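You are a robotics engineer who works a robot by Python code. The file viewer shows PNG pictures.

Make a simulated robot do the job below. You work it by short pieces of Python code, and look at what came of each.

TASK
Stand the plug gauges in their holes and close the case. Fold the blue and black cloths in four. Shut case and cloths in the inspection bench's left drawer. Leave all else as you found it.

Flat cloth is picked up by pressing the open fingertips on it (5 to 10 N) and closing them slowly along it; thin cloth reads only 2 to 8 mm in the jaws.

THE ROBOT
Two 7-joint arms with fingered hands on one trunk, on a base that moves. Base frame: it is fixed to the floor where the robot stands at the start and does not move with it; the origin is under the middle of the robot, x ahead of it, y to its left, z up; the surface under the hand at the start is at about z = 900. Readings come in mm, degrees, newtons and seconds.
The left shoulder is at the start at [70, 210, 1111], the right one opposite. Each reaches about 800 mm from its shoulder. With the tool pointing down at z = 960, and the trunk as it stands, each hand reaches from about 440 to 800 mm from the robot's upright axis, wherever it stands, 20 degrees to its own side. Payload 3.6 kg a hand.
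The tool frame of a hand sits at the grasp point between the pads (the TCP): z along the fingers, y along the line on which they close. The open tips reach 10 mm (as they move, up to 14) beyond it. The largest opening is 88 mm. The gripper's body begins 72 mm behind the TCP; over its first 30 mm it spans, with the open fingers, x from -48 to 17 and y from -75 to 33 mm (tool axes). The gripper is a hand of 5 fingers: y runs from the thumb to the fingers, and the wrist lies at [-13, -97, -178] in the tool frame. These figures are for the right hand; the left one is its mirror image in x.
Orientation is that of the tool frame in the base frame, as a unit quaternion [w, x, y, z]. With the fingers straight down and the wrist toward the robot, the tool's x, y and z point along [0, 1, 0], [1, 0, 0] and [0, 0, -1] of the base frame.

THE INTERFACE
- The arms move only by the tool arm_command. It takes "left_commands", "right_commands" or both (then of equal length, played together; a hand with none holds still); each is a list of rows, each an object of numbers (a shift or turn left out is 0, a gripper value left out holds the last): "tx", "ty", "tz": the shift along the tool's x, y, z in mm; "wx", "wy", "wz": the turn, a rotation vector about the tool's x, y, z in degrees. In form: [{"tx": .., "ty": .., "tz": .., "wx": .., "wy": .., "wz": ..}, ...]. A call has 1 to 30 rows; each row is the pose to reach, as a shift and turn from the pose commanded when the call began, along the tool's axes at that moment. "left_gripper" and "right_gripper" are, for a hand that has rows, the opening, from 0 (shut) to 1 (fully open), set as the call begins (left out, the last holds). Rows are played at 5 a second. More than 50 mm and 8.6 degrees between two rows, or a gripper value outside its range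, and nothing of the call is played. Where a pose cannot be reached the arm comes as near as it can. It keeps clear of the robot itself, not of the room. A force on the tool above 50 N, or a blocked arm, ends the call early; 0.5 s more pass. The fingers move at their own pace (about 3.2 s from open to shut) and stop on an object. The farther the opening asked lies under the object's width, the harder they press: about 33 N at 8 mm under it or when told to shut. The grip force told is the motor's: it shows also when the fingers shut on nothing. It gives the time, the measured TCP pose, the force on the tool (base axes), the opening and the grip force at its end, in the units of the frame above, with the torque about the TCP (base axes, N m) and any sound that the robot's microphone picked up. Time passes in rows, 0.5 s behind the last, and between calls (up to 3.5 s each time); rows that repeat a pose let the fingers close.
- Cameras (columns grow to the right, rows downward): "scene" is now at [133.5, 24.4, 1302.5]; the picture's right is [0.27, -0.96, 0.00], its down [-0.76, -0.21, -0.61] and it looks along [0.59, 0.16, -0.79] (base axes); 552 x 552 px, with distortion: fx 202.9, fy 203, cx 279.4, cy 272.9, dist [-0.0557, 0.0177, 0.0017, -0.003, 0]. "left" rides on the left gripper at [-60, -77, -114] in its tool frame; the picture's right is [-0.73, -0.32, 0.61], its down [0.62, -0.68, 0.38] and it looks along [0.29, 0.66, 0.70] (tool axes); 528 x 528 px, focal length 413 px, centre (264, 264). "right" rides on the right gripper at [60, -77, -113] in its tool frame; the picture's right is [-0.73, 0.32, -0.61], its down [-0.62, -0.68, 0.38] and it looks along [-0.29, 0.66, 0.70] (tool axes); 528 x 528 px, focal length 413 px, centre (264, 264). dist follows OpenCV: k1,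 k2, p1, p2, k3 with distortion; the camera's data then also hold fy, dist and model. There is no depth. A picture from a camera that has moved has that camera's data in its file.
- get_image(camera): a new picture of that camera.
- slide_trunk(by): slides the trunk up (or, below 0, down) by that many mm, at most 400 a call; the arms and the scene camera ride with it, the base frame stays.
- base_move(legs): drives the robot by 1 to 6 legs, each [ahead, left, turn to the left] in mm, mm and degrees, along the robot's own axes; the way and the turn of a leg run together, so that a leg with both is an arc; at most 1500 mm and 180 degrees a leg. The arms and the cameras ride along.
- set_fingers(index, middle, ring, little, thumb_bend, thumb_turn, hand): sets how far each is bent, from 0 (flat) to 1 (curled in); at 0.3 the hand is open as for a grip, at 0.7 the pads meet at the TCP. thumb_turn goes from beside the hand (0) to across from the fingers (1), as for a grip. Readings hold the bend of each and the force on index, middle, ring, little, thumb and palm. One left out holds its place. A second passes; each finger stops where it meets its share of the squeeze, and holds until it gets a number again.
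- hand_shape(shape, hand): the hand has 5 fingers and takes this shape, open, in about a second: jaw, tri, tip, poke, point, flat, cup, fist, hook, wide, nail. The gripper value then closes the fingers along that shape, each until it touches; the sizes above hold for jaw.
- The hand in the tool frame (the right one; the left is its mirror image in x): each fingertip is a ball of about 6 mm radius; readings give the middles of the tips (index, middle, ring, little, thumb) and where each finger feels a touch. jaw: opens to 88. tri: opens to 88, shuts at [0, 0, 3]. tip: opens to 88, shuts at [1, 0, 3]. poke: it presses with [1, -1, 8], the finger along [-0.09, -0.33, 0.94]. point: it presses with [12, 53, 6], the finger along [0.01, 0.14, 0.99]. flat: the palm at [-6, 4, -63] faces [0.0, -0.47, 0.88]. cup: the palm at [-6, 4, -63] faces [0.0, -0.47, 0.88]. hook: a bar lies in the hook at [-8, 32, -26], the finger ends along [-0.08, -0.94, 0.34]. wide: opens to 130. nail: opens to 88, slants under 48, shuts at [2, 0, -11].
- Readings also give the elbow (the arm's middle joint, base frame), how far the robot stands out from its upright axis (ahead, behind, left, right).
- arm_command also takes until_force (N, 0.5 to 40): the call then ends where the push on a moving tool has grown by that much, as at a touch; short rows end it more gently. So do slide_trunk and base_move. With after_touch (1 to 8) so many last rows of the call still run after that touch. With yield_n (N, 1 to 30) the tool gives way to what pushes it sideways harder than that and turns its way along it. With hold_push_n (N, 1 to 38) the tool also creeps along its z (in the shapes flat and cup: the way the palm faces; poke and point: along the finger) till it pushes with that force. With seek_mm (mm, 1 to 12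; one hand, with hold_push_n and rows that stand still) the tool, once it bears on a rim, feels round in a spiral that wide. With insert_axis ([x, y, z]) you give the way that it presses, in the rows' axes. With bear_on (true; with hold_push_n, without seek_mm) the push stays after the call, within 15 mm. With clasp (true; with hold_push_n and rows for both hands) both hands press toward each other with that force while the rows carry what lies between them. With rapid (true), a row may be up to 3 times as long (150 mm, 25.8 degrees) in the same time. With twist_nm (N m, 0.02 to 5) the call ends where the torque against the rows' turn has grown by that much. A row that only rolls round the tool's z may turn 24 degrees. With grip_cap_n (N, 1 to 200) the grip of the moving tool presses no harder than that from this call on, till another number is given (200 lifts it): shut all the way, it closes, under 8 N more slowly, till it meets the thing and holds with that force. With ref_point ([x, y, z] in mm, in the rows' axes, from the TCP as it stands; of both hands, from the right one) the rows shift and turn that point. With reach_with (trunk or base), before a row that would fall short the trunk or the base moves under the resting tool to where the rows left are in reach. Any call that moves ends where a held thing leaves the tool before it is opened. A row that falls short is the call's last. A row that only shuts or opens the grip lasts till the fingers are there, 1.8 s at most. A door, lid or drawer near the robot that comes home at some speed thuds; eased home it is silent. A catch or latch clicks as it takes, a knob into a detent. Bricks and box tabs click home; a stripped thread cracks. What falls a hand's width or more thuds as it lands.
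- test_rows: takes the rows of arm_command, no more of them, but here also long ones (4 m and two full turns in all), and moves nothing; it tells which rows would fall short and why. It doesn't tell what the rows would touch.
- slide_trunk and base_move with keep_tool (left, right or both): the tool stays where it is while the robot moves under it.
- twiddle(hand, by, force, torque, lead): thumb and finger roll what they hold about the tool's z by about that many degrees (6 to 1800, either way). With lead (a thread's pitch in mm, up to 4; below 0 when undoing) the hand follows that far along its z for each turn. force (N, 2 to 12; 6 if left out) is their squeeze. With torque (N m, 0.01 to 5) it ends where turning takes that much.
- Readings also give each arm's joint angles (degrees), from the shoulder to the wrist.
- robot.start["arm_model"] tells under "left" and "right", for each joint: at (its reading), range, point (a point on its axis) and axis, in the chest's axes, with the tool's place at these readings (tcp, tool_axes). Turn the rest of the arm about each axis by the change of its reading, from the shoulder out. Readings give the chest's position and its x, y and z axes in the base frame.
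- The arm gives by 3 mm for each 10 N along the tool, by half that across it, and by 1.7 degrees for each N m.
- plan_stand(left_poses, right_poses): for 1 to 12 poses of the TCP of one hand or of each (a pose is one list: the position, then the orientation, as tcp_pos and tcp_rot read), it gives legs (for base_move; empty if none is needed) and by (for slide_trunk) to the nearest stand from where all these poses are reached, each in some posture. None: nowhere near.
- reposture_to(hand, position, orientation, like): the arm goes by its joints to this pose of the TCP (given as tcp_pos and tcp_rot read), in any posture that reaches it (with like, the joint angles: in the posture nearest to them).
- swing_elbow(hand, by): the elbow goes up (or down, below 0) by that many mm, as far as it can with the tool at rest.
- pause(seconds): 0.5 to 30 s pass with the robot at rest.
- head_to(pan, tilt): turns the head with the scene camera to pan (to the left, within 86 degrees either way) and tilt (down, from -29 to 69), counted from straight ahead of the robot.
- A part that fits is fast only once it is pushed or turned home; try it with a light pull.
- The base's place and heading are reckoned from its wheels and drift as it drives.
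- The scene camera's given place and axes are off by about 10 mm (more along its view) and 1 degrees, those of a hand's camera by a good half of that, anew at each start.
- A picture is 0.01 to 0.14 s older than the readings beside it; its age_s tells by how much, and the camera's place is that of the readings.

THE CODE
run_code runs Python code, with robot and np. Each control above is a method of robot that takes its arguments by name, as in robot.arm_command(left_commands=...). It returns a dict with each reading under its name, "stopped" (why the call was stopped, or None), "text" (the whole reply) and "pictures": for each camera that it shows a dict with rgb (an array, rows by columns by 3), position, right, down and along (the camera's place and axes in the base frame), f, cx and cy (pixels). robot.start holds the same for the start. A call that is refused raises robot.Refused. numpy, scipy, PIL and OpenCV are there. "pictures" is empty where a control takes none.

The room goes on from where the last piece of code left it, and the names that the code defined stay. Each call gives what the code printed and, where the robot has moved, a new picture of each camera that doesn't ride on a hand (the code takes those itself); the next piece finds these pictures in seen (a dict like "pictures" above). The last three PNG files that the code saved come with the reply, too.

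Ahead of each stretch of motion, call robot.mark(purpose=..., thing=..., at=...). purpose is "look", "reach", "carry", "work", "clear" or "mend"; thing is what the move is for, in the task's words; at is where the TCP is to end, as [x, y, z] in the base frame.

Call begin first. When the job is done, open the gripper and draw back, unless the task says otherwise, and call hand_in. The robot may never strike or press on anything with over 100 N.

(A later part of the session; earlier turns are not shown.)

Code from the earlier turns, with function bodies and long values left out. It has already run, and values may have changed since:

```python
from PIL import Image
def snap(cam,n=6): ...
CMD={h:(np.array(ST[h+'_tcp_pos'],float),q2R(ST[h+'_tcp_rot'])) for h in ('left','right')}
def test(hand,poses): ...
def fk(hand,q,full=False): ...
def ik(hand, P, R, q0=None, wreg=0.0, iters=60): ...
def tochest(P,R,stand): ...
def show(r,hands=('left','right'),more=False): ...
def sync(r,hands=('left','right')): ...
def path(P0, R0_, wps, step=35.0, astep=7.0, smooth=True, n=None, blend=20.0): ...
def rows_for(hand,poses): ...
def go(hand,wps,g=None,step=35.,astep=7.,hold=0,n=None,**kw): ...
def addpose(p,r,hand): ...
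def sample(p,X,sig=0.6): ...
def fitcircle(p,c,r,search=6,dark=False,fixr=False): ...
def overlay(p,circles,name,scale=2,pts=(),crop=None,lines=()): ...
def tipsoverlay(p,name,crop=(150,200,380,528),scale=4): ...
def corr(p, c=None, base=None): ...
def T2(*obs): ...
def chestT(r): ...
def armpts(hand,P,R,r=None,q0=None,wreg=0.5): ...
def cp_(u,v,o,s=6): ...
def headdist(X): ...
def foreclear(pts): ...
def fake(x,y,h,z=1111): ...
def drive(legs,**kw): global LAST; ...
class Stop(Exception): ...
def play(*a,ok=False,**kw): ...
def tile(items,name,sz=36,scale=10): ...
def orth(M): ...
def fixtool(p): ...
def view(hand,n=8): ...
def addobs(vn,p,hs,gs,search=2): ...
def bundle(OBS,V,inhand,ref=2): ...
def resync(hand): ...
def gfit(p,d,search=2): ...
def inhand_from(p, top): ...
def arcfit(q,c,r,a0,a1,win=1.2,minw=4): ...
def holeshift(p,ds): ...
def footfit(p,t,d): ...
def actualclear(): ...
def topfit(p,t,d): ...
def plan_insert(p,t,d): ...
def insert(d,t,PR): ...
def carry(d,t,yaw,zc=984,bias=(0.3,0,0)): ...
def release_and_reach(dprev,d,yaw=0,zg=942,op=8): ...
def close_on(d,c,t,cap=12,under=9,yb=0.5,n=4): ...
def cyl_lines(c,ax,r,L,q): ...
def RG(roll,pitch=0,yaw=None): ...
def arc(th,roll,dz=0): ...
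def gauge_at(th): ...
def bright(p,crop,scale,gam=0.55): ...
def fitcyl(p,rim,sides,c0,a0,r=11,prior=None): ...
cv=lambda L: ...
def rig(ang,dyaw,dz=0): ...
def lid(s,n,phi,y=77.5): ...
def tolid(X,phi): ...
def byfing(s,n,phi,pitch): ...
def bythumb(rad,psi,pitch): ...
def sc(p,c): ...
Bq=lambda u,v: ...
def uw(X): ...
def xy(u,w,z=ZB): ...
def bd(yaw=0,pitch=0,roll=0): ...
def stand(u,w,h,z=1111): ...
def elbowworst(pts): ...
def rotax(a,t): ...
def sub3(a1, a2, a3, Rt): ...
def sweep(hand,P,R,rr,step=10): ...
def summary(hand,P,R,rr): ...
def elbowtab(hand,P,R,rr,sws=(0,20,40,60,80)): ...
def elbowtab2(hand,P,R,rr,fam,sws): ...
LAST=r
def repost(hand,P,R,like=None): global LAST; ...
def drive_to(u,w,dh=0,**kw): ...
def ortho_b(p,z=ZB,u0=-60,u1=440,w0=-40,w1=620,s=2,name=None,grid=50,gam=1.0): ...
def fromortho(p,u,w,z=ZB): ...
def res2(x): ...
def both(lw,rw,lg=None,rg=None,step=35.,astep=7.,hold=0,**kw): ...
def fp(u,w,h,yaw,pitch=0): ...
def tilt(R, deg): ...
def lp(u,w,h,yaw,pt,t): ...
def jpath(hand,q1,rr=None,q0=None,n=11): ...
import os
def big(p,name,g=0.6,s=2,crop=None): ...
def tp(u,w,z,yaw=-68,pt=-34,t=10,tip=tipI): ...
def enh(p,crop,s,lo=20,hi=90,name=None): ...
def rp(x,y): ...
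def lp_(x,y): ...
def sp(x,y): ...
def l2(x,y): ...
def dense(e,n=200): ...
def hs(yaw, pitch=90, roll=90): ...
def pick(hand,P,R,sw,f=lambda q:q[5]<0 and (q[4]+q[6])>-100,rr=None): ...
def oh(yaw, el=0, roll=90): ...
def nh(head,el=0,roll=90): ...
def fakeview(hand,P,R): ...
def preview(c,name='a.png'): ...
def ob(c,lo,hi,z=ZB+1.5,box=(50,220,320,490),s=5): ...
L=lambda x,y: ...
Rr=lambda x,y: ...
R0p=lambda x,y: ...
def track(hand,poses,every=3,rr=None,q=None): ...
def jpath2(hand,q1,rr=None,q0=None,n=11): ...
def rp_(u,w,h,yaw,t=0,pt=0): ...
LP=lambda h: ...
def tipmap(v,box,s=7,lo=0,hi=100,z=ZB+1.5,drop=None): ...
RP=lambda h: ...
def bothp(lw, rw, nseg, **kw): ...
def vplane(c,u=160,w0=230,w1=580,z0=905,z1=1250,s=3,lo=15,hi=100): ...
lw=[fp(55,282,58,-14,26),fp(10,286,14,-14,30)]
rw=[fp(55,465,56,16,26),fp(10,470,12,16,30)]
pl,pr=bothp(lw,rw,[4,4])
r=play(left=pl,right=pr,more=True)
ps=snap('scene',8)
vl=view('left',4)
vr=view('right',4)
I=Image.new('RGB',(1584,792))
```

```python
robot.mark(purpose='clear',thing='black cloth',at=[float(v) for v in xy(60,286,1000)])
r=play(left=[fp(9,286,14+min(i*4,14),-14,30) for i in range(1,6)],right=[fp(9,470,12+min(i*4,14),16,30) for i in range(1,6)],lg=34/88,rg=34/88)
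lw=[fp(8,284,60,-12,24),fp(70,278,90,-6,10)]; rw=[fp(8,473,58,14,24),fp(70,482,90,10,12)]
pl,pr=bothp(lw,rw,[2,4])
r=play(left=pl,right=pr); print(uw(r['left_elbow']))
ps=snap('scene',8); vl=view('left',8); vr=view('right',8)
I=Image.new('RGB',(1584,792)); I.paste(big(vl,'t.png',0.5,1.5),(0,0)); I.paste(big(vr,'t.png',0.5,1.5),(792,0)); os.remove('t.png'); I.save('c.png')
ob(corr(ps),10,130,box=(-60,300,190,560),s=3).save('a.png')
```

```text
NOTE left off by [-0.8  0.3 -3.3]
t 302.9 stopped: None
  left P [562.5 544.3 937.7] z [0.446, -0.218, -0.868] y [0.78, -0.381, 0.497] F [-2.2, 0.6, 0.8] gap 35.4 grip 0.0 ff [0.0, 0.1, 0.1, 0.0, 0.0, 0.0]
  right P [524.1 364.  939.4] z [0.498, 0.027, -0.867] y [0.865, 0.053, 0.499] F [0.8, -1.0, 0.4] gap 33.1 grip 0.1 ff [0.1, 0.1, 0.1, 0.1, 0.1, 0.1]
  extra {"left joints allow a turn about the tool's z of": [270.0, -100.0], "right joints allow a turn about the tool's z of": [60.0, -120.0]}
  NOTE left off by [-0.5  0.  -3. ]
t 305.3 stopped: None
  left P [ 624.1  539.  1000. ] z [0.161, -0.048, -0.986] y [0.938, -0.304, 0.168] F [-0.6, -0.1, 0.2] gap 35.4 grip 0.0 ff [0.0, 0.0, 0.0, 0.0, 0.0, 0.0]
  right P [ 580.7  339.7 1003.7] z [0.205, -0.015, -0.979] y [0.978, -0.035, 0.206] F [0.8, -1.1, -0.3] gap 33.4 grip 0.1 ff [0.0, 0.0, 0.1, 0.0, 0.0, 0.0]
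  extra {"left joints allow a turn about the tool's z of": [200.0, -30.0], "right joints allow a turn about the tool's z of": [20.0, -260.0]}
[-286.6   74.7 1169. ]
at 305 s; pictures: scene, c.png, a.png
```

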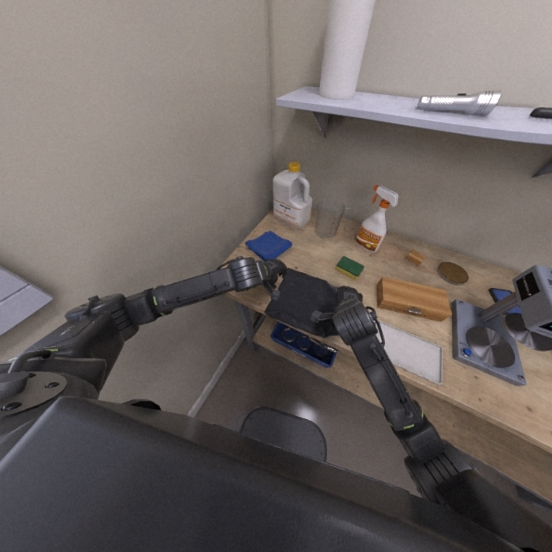

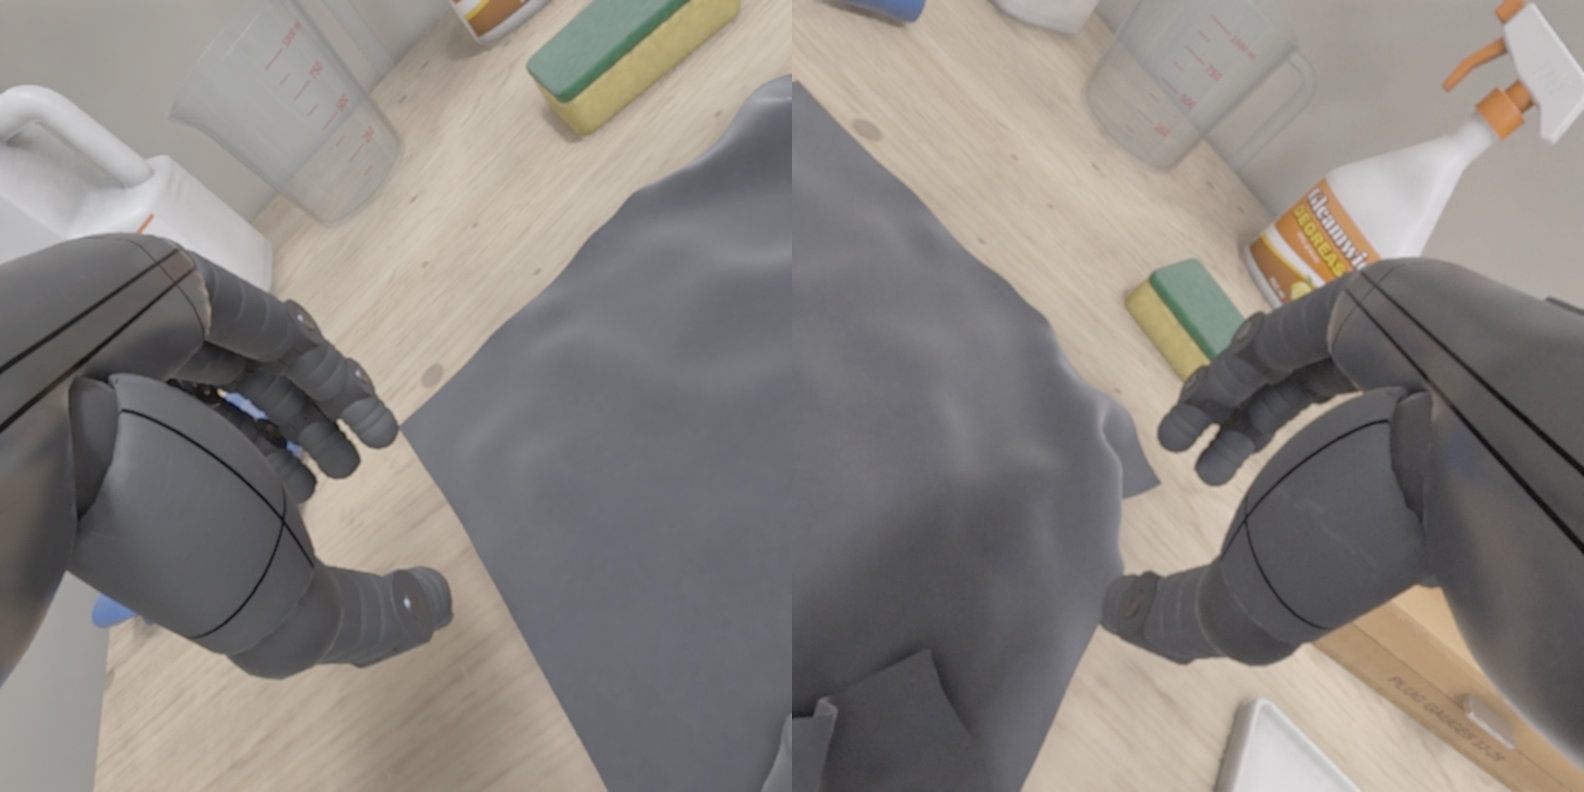

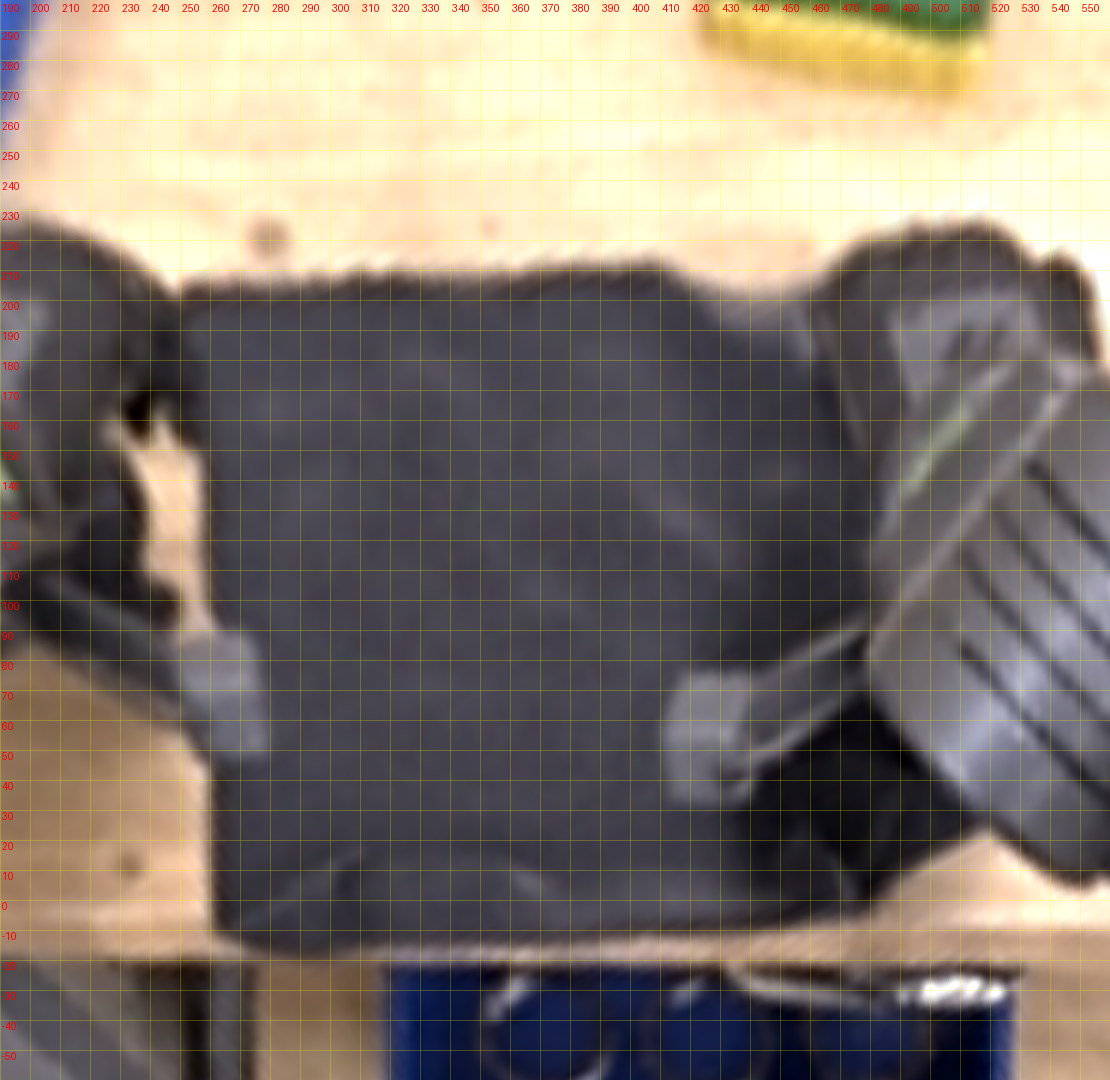

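```python
A=ob(corr(vl),0,110,box=(130,240,230,350),s=6); B=ob(corr(vr),0,110,box=(130,240,420,540),s=6)
I=Image.new('RGB',(A.width+B.width,A.height)); I.paste(A,(0,0)); I.paste(B,(A.width,0)); I.save('b.png')
LP=lambda h: fp(181,273,h,-2,0); RP=lambda h: fp(174,478,h,-12,3)
print(test('left',[LP(30),LP(0)])); print(test('right',[RP(30),RP(0)]))
robot.mark(purpose='reach',thing='black cloth',at=[float(v) for v in LP(0)[0]])
r=both([LP(30)],[RP(32)],lg=26/88,rg=26/88,step=28)
vl=view('left',10); vr=view('right',10)
A=tipmap(vl,(130,240,230,350),s=6,hi=110); B=tipmap(vr,(130,240,420,540),s=6,hi=110)
I=Image.new('RGB',(A.width+B.width,A.height)); I.paste(A,(0,0)); I.paste(B,(A.width,0)); I.save('a.png')
ps=snap('scene',8); ob(corr(ps),10,100,box=(-60,120,230,560),s=3).save('s.png')
```

```text
every row is in reach
left fingertips at the last pose, as now bent (base frame): [[755.0, 510.0, 907.0], [758.0, 524.0, 907.0], [763.0, 537.0, 909.0], [767.0, 550.0, 920.0], [711.0, 526.0, 908.0]]
every row is in reach
right fingertips at the last pose, as now bent (base frame): [[708.0, 317.0, 912.0], [701.0, 303.0, 912.0], [667.0, 305.0, 960.0], [663.0, 296.0, 966.0], [662.0, 330.0, 909.0]]
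  NOTE left off by [-0.6  0.6 -3.1]
t 307.1 stopped: None
  left P [733.5 521.  939.9] z [-0.004, 0.005, -1.0] y [0.97, -0.241, -0.005] F [-0.6, -0.2, 0.9] gap 25.4 grip 0.0 ff [0.0, 0.0, 0.0, 0.0, 0.0, 0.0]
  right P [682.7 320.6 945.7] z [0.043, -0.022, -0.999] y [0.91, -0.412, 0.048] F [0.4, -0.9, -0.1] gap 25.6 grip 0.1 ff [0.0, 0.1, 0.0, 0.0, 0.1, 0.1]
  extra {"left joints allow a turn about the tool's z of": [60.0, -80.0], "right joints allow a turn about the tool's z of": [10.0, -130.0]}
  elbows [-188.2  155.8 1168. ] [-155.9  660.3 1089. ]
at 307 s; pictures: scene, b.png, a.png, s.png
```

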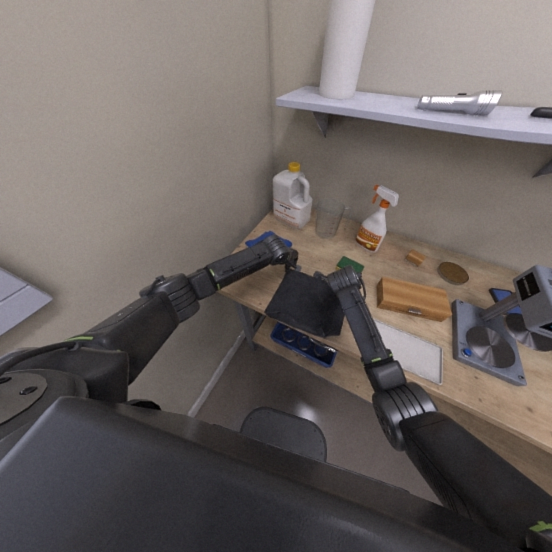

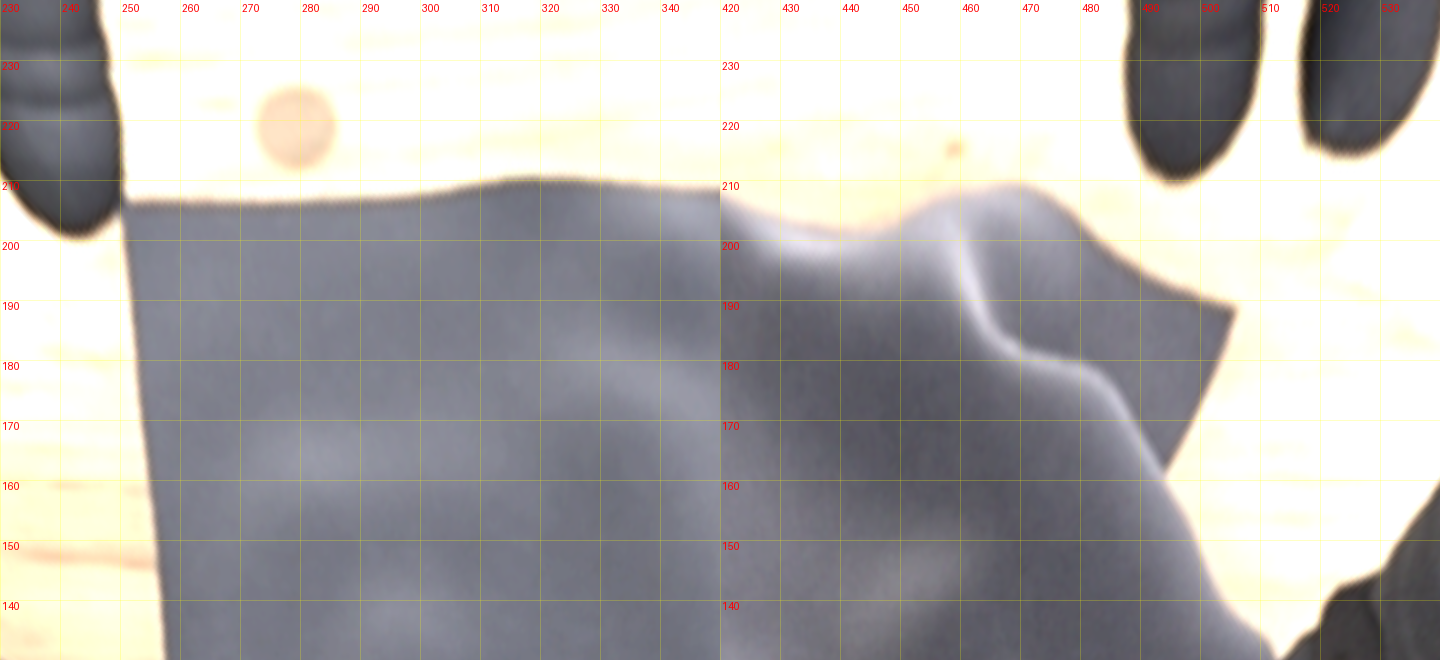

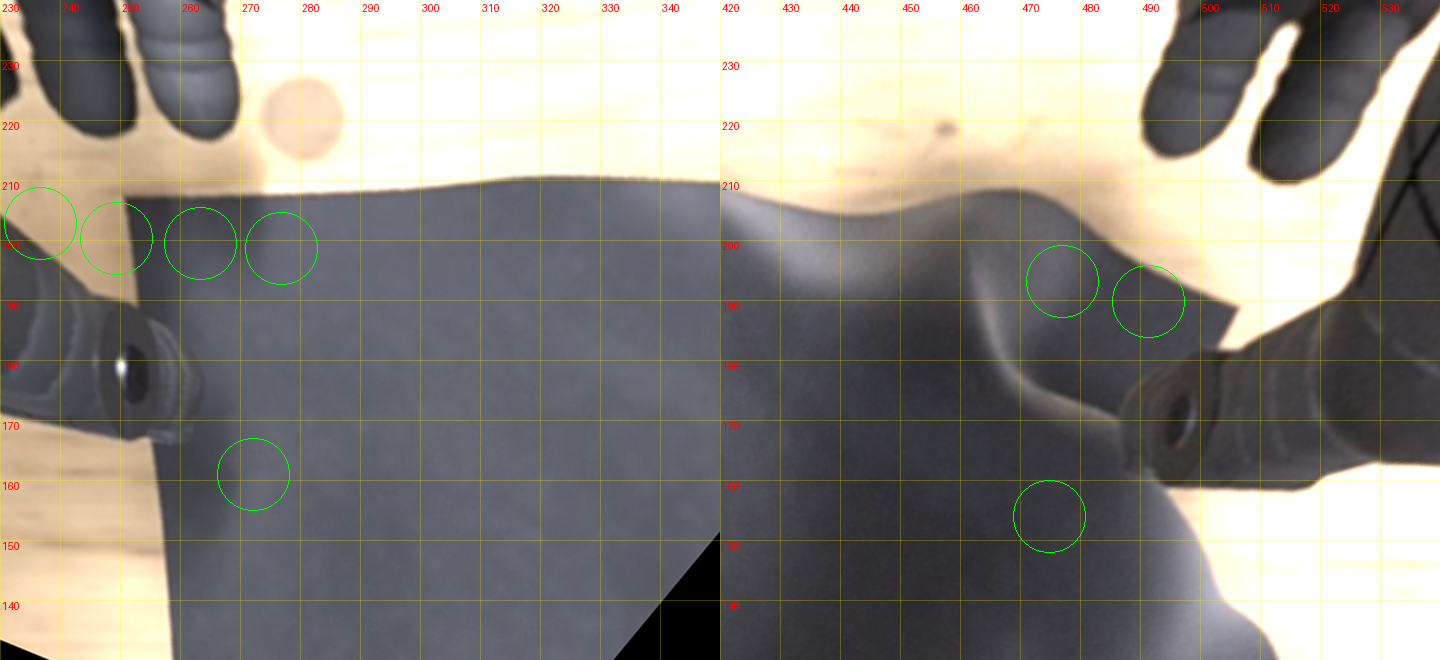

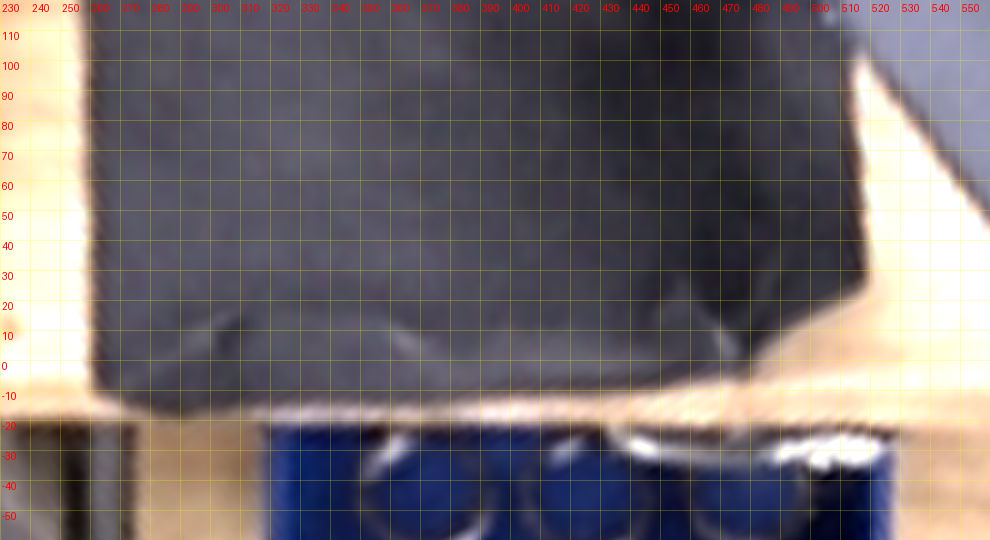

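```python
LP=lambda h: fp(182,274,h,-2,0); RP=lambda h: fp(172.5,479,h,-12,2)
r=both([LP(5)],[RP(5)],step=11)
r=play(left=[CMD['left']]*4,right=[CMD['right']]*4,hold_push_n=7)
r=play(left=[CMD['left']]*8,right=[CMD['right']]*8,lg=0,rg=0,hold_push_n=8,grip_cap_n=10,more=True)
robot.mark(purpose='work',thing='black cloth',at=[float(v) for v in xy(165,285,1200)])
lw=[fp(181,276,12,-3,1),fp(178,278,45,-5,6)]; rw=[fp(174,480,12,-9,4),fp(178,484,45,2,10)]
pl,pr=bothp(lw,rw,[2,2]); r=play(left=pl,right=pr,more=True)
vl=view('left',6); vr=view('right',6)
I=Image.new('RGB',(1584,792)); I.paste(big(vl,'t.png',0.5,1.5),(0,0)); I.paste(big(vr,'t.png',0.5,1.5),(792,0)); os.remove('t.png'); I.save('c.png')
```

```text
NOTE left off by [ 0.1  0.9 -3.3]
t 308.4 stopped: None
  left P [735.  520.1 914.7] z [-0.004, 0.005, -1.0] y [0.97, -0.241, -0.005] F [-0.4, -0.4, 0.4] gap 25.4 grip 0.1 ff [0.0, 0.0, 0.1, 0.0, 0.0, 0.0]
  right P [682.  320.3 918.1] z [0.035, -0.018, -0.999] y [0.912, -0.409, 0.039] F [0.9, -1.1, 0.1] gap 25.6 grip 0.1 ff [0.0, 0.1, 0.0, 0.0, 0.0, 0.0]
  extra {"left joints allow a turn about the tool's z of": [50.0, -70.0], "right joints allow a turn about the tool's z of": [20.0, -120.0]}
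  elbows [-186.7  167.7 1162. ] [-159.2  659.  1088. ]
t 309.5 stopped: None
  left P [734.6 519.9 910.7] z [0.001, 0.006, -1.0] y [0.97, -0.241, -0.001] F [0.9, 0.1, 7.8] gap 25.7 grip 0.1 ff [0.1, 0.0, 0.0, 0.0, 0.1, 0.1]
  right P [681.5 320.1 911.2] z [0.035, -0.018, -0.999] y [0.912, -0.409, 0.039] F [0.4, -1.0, 4.6] gap 26.0 grip 0.0 ff [0.0, 0.1, 0.0, 0.0, 0.1, 0.0]
  extra {'left_mean force': [-0.06, -0.08, 3.46], 'right_mean force': [0.77, -0.93, 1.02], "left joints allow a turn about the tool's z of": [50.0, -70.0], "right joints allow a turn about the tool's z of": [20.0, -120.0]}
t 313.2 stopped: None
  left P [735.2 519.8 911.9] z [0.001, 0.006, -1.0] y [0.97, -0.241, -0.001] F [-1.2, -0.5, 9.0] gap 0.0 grip 9.6 ff [0.0, 0.1, 0.1, 0.0, 0.1, 0.1]
   q [46.0, 20.2, -60.3, 61.8, 31.5, -46.0, 29.1] elbow [398.0, 697.0, 1161.0] tips [[-3.7, 4.0, 4.0], [9.4, 2.3, 5.3], [23.1, -2.0, 0.0], [35.1, 0.6, -9.9], [0.7, -7.7, 4.5]] bend [0.68, 0.7, 0.72, 0.72, 0.7, 1.0] T [0.04, -0.03, 0.06]
  right P [682.  320.5 910.9] z [0.034, -0.016, -0.999] y [0.912, -0.409, 0.038] F [0.0, 0.1, 6.9] gap 0.0 grip 10.0 ff [0.0, 0.0, 0.1, 0.1, 0.1, 0.0]
   q [24.6, -1.3, -29.7, 72.8, -21.1, -71.6, 56.6] elbow [322.0, 217.0, 1089.0] tips [[8.0, 2.7, 4.0], [-8.1, 3.3, 3.7], [-20.6, -4.5, -55.2], [-31.5, -4.7, -59.2], [-0.5, -9.4, 2.6]] bend [0.7, 0.71, 1.0, 1.0, 0.69, 1.0] T [0.16, 0.12, 0.07]
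  extra {'left_mean force': [-0.18, -0.56, 8.02], 'right_mean force': [-0.21, -0.07, 7.51], "left joints allow a turn about the tool's z of": [50.0, -70.0], "right joints allow a turn about the tool's z of": [20.0, -120.0]}
  NOTE left off by [-0.1  0.3 -4. ]
  NOTE right off by [-0.  -0.2 -3.6]
t 314.9 stopped: None
  left P [730.  516.5 954. ] z [0.095, -0.031, -0.995] y [0.951, -0.293, 0.1] F [-0.6, -0.1, 0.4] gap 0.0 grip 10.1 ff [0.1, 0.1, 0.1, 0.0, 0.1, 0.1]
   q [44.0, 26.5, -58.4, 75.9, 28.7, -47.3, 31.4] elbow [384.0, 730.0, 1162.0] tips [[-3.7, 4.0, 4.0], [9.4, 2.3, 5.3], [23.1, -2.0, 0.0], [35.1, 0.6, -9.9], [0.7, -7.7, 4.5]] bend [0.68, 0.7, 0.72, 0.72, 0.7, 1.0] T [0.0, -0.01, 0.03]
  right P [686.6 314.6 954.4] z [0.171, -0.031, -0.985] y [0.969, -0.177, 0.174] F [0.7, -1.2, -0.3] gap 0.0 grip 10.3 ff [0.0, 0.1, 0.0, 0.0, 0.0, 0.0]
   q [21.4, 6.0, -32.0, 87.1, -15.9, -67.2, 45.5] elbow [306.0, 178.0, 1080.0] tips [[7.9, 2.9, 2.9], [-8.1, 3.3, 3.7], [-20.6, -4.5, -55.2], [-31.6, -5.4, -60.6], [-0.5, -9.4, 2.6]] bend [0.7, 0.71, 1.0, 1.0, 0.69, 1.0] T [0.16, 0.08, 0.14]
  extra {"left joints allow a turn about the tool's z of": [70.0, -60.0], "right joints allow a turn about the tool's z of": [30.0, -140.0]}
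at 315 s; pictures: scene, c.png
```

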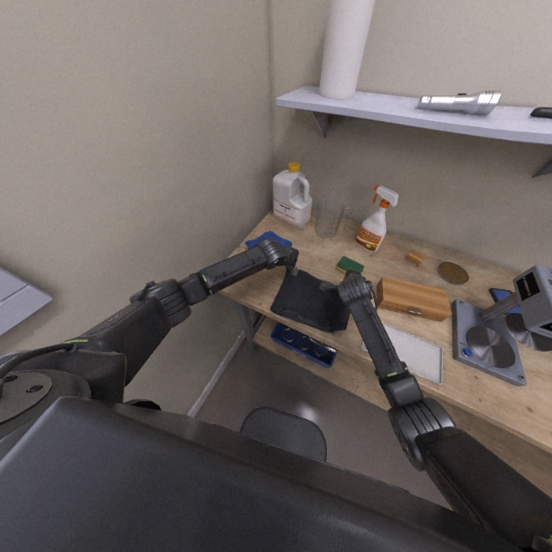

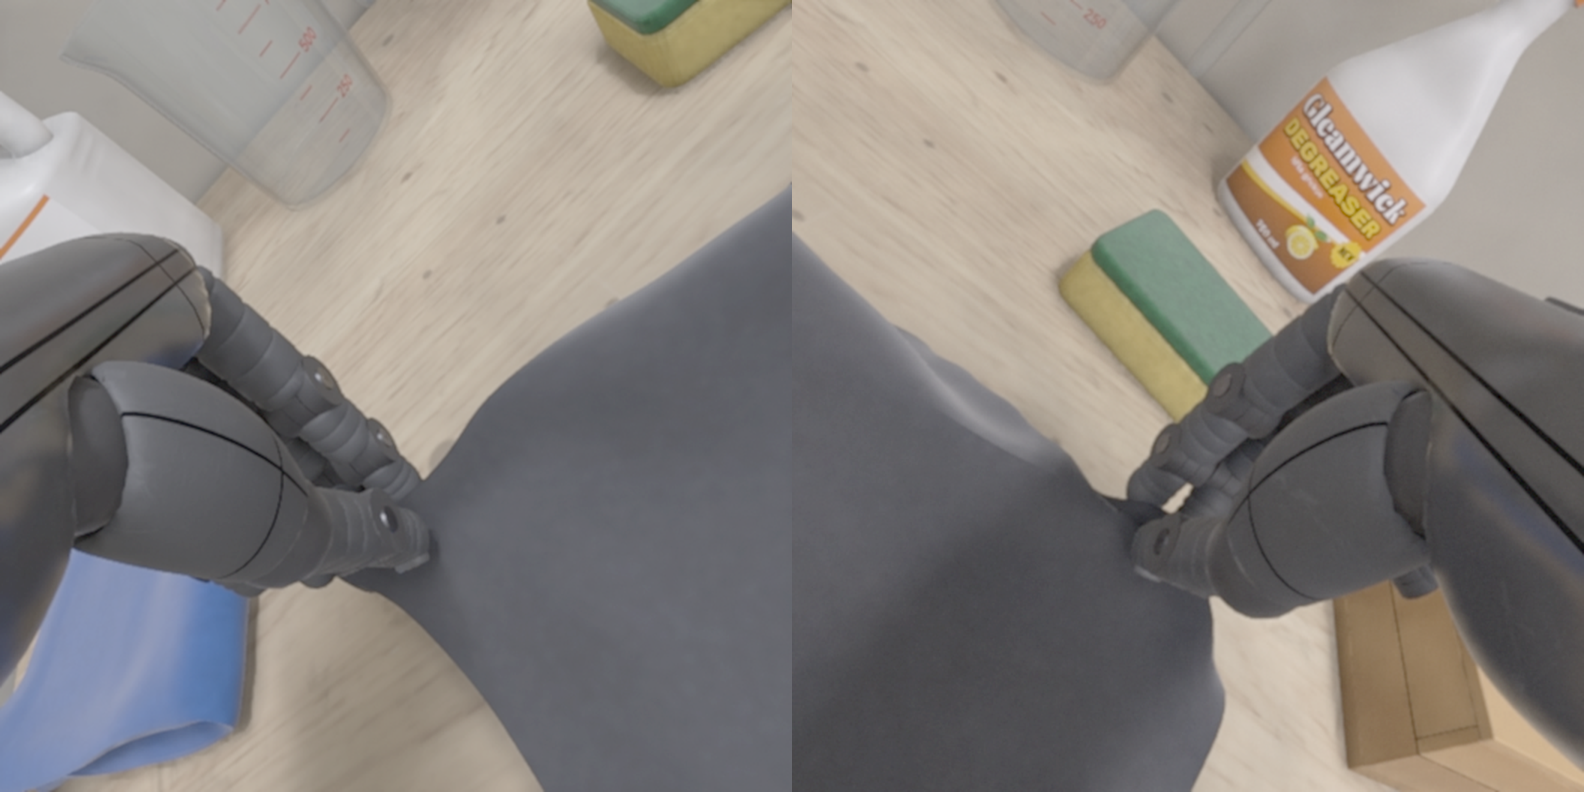

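```python
lw=[fp(205,284,285,-12,36)]; rw=[fp(205,495,285,14,36)]
pl,pr=bothp(lw,rw,[9])
print(test('left',pl)[:30]); print(test('right',pr)[:30]); track('left',pl,5)
r=play(left=pl,right=pr,more=True); print(uw(r['left_elbow']))
ps=snap('scene',10); cs=corr(ps)
vplane(cs,u=200).save('a.png'); enh(ps,(270,195,400,305),8,15,100,'s.png')
```

```text
every row is in reach
left fin
every row is in reach
right fi
0 [179. 278. 971.] [45, 28, -58, 78, 29, -47, 32] err 0.0 m 34 elb [-205.  137. 1166.]
5 [ 195.  282. 1105.] [48, 36, -54, 96, 26, -45, 36] err 0.0 m 36 elb [-216.   99. 1193.]
9 [ 205.  284. 1198.] [51, 38, -50, 101, 26, -42, 37] err 0.0 m 39 elb [-214.   86. 1213.]
  NOTE left off by [ 0.4  0.8 -4.8]
  NOTE right off by [ 0.8 -0.8 -4. ]
t 317.7 stopped: None
  left P [ 755.7  505.4 1193.2] z [0.531, -0.246, -0.811] y [0.741, -0.33, 0.585] F [-2.3, 0.2, 1.4] gap 0.0 grip 10.1 ff [0.1, 0.1, 0.0, 0.1, 0.0, 0.1]
   q [49.2, 37.1, -47.7, 101.4, 26.1, -42.4, 34.4] elbow [383.0, 783.0, 1203.0] tips [[-3.7, 4.0, 4.0], [9.4, 2.3, 5.3], [23.1, -2.0, 0.0], [35.1, 0.6, -9.9], [0.7, -7.7, 4.5]] bend [0.68, 0.7, 0.72, 0.72, 0.7, 1.0] T [0.02, 0.1, 0.07]
  right P [ 711.5  297.5 1194. ] z [0.581, 0.015, -0.813] y [0.813, 0.02, 0.582] F [0.4, -0.4, 0.6] gap 0.0 grip 10.3 ff [0.0, 0.0, 0.0, 0.0, 0.1, 0.0]
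   q [30.3, 15.0, -28.4, 114.8, -7.8, -70.1, 32.8] elbow [344.0, 129.0, 1110.0] tips [[7.9, 2.9, 2.9], [-8.1, 3.3, 3.7], [-20.6, -4.5, -55.2], [-31.6, -5.4, -60.6], [-0.5, -9.4, 2.6]] bend [0.7, 0.71, 1.0, 1.0, 0.69, 1.0] T [0.06, 0.12, 0.16]
  extra {"left joints allow a turn about the tool's z of": [30.0, -50.0], "right joints allow a turn about the tool's z of": [40.0, -250.0]}
[-217.7   90.5 1203. ]
at 319 s; pictures: scene, a.png, s.png
```

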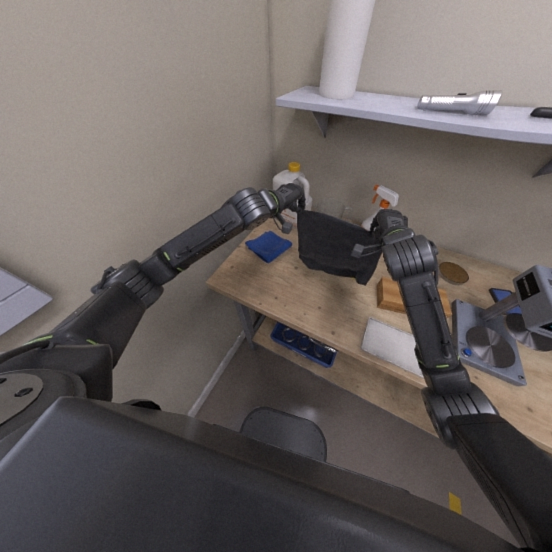

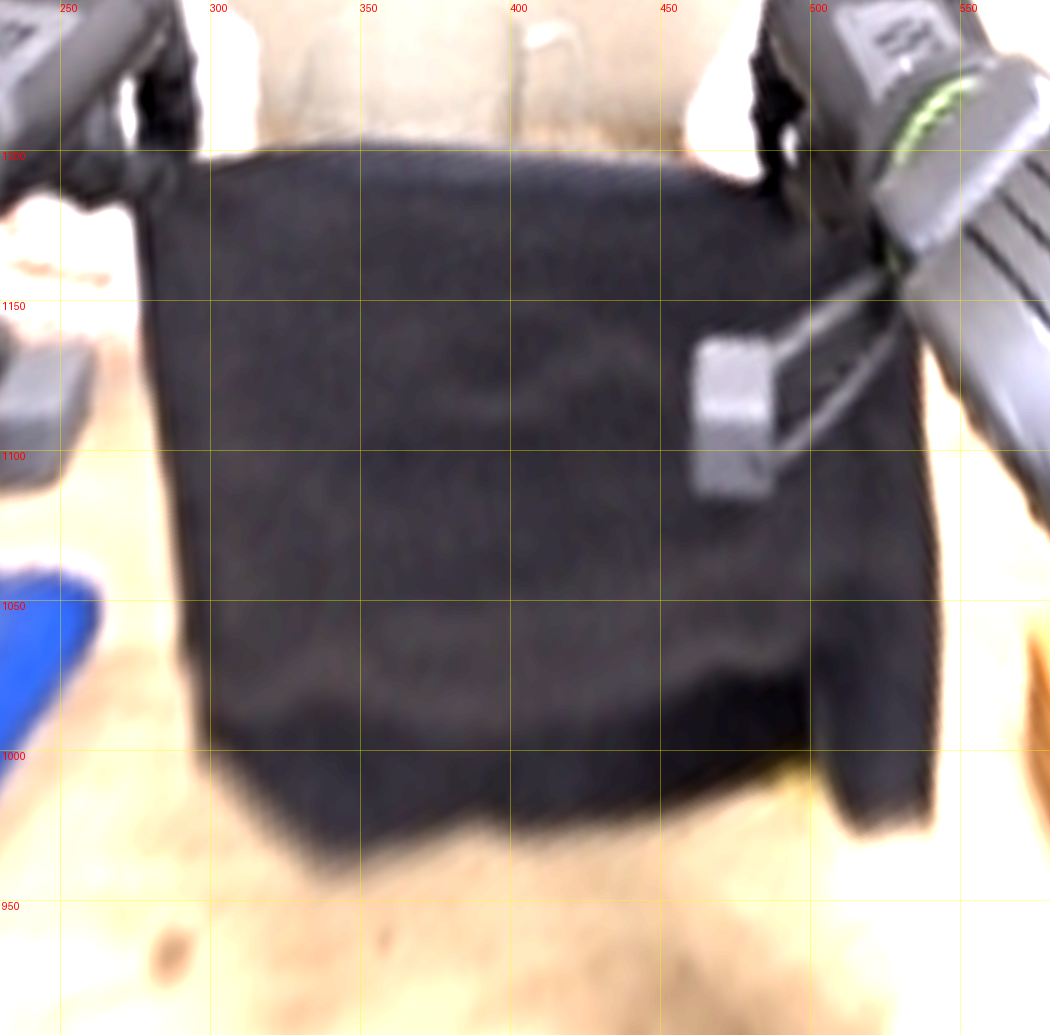

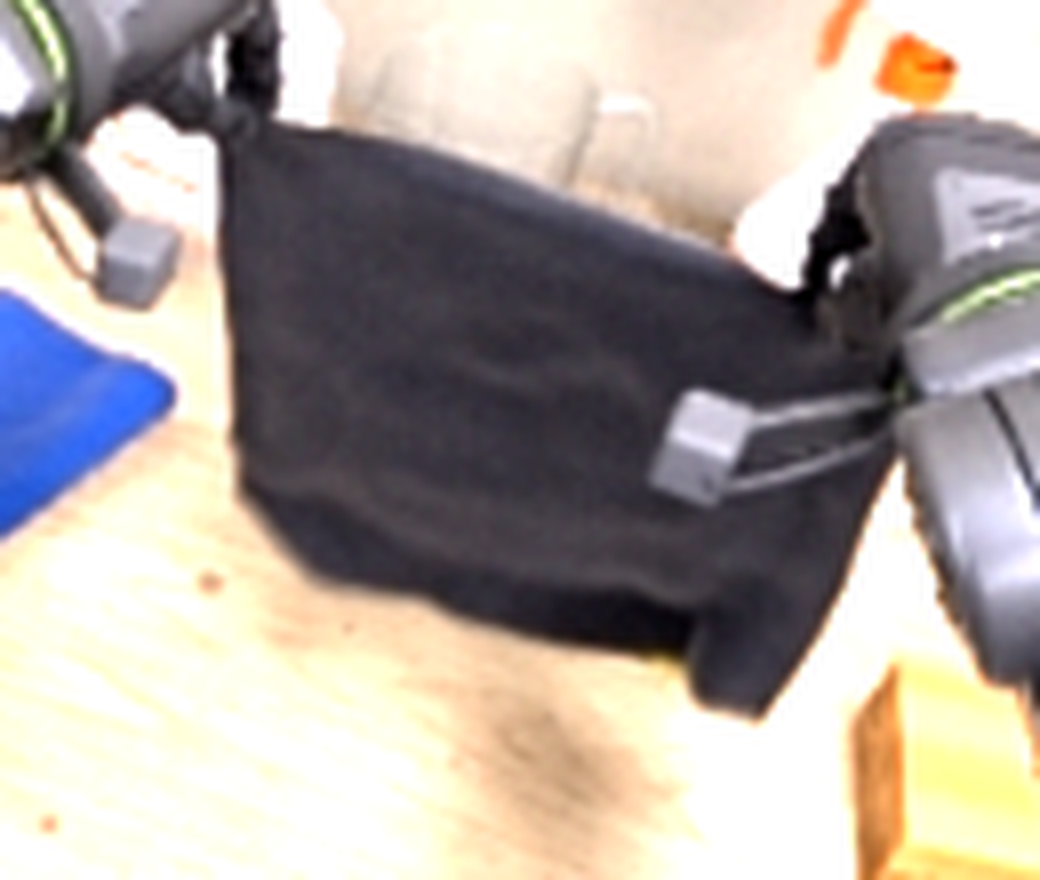

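```python
ps=snap('scene',40); cs=corr(ps)
enh(ps,(290,235,380,292),13,22,75,'s.png')
print(LAST['left_contact_force'],LAST['right_contact_force'])
vl=view('left',4); vr=view('right',4)
I=Image.new('RGB',(1584,792)); I.paste(big(vl,'t.png',0.5,1.5),(0,0)); I.paste(big(vr,'t.png',0.5,1.5),(792,0)); os.remove('t.png'); I.save('c.png')
```

```text
[-2.3, 0.2, 1.4] [0.4, -0.4, 0.6]
at 319 s; pictures: s.png, c.png
```

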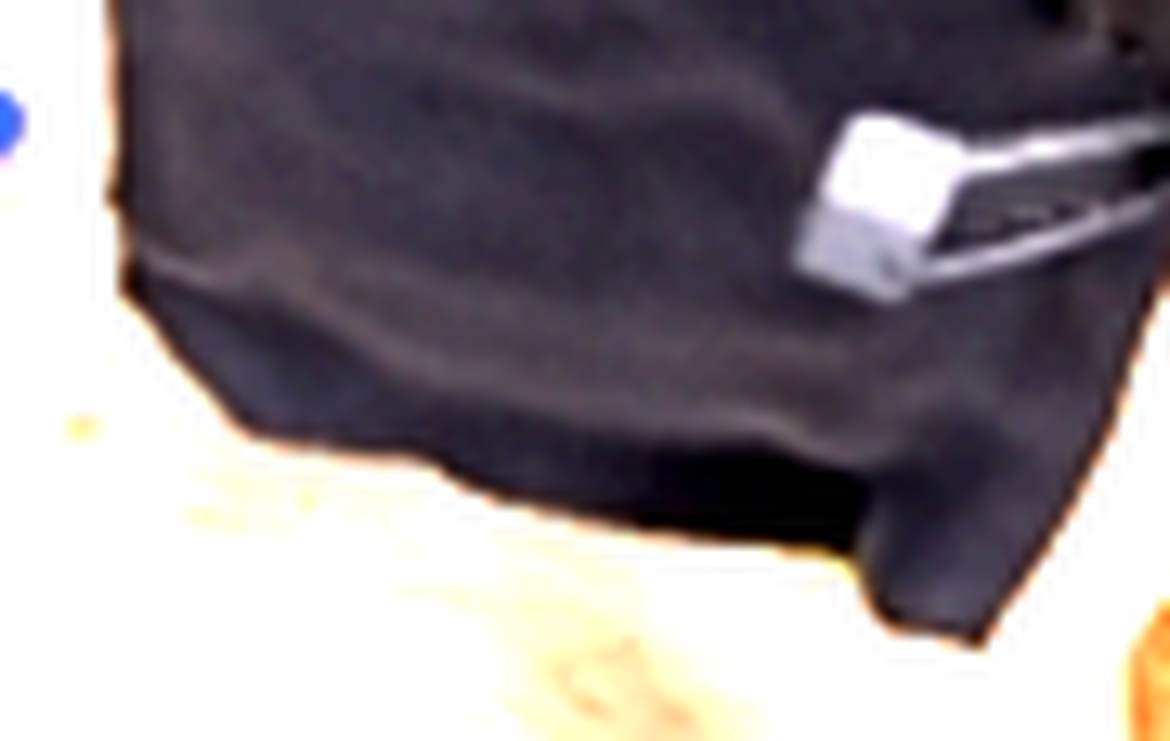

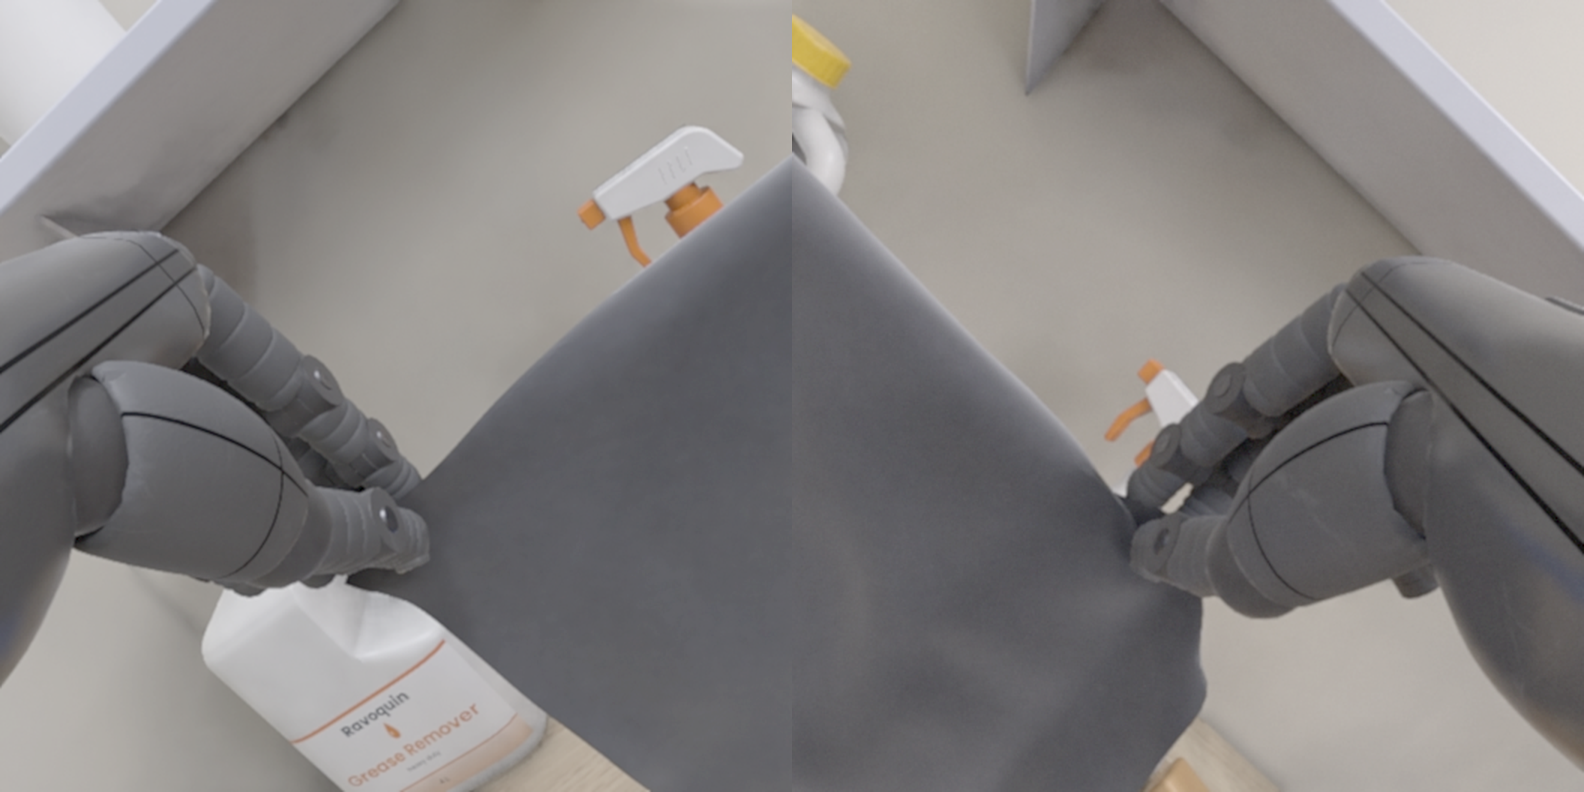

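```python
def pair(u,z,pt,wl=280,wr=491): return fp(u,wl,z-913,-12,pt),fp(u,wr,z-913,14,pt)
W=[pair(248,1155,32),pair(228,1120,30),pair(150,1062,26),pair(48,1010,22)]
pl,pr=bothp([a for a,b in W],[b for a,b in W],[3,2,4,5])
print(test('left',pl)[:30]); print(test('right',pr)[:30]); track('left',pl,5)
robot.mark(purpose='work',thing='black cloth',at=[float(v) for v in W[-1][0][0]])
r=play(left=pl,right=pr,more=True); print(uw(r['left_elbow']))
ps=snap('scene',16); vl=view('left',6); vr=view('right',6)
I=Image.new('RGB',(1584,792)); I.paste(big(vl,'t.png',0.5,1.5),(0,0)); I.paste(big(vr,'t.png',0.5,1.5),(792,0)); os.remove('t.png'); I.save('c.png')
ob(corr(ps),10,110,box=(0,280,210,580),s=3).save('a.png')
```

```text
every row is in reach
left fin
every row is in reach
right fi
0 [ 212.  283. 1191.] [50, 36, -49, 99, 27, -42, 33] err 0.0 m 39 elb [-210.   94. 1206.]
5 [ 218.  280. 1113.] [48, 34, -53, 90, 27, -37, 31] err 0.0 m 44 elb [-210.  106. 1191.]
10 [ 119.  280. 1046.] [32, 43, -50, 107, 17, -40, 39] err 0.0 m 37 elb [-286.   80. 1163.]
14 [  48.  280. 1010.] [19, 49, -48, 117, 9, -41, 45] err 0.0 m 27 elb [-341.   66. 1158.]
  NOTE left off by [ 0.2  0.5 -4.3]
  NOTE right off by [ 0.9  0.2 -3.2]
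t 323.0 stopped: None
  left P [ 602.8  542.2 1005.7] z [0.34, -0.156, -0.927] y [0.849, -0.374, 0.374] F [-1.1, 0.4, 1.6] gap 0.0 grip 10.0 ff [0.0, 0.0, 0.0, 0.0, 0.1, 0.0]
   q [17.9, 47.9, -46.8, 116.6, 8.7, -40.6, 43.8] elbow [263.0, 829.0, 1152.0] tips [[-3.7, 4.0, 4.0], [9.4, 2.3, 5.3], [23.1, -2.0, 0.0], [35.1, 0.6, -9.9], [0.7, -7.7, 4.5]] bend [0.68, 0.7, 0.72, 0.72, 0.7, 1.0] T [0.02, 0.1, 0.01]
  right P [ 559.   335.6 1006.8] z [0.372, 0.004, -0.928] y [0.928, 0.022, 0.372] F [0.8, -1.1, 1.2] gap 0.0 grip 10.1 ff [0.1, 0.0, 0.0, 0.1, 0.0, 0.0]
   q [0.1, 15.9, -38.2, 121.9, -25.8, -66.6, 43.1] elbow [194.0, 129.0, 1056.0] tips [[7.9, 2.9, 2.9], [-8.1, 3.3, 3.7], [-20.6, -4.5, -55.2], [-31.6, -5.4, -60.6], [-0.5, -9.4, 2.6]] bend [0.7, 0.71, 1.0, 1.0, 0.69, 1.0] T [0.13, 0.22, 0.2]
  extra {"left joints allow a turn about the tool's z of": [40.0, -70.0], "right joints allow a turn about the tool's z of": [40.0, -300.0]}
[-344.7   70.9 1152. ]
at 323 s; pictures: scene, c.png, a.png
```

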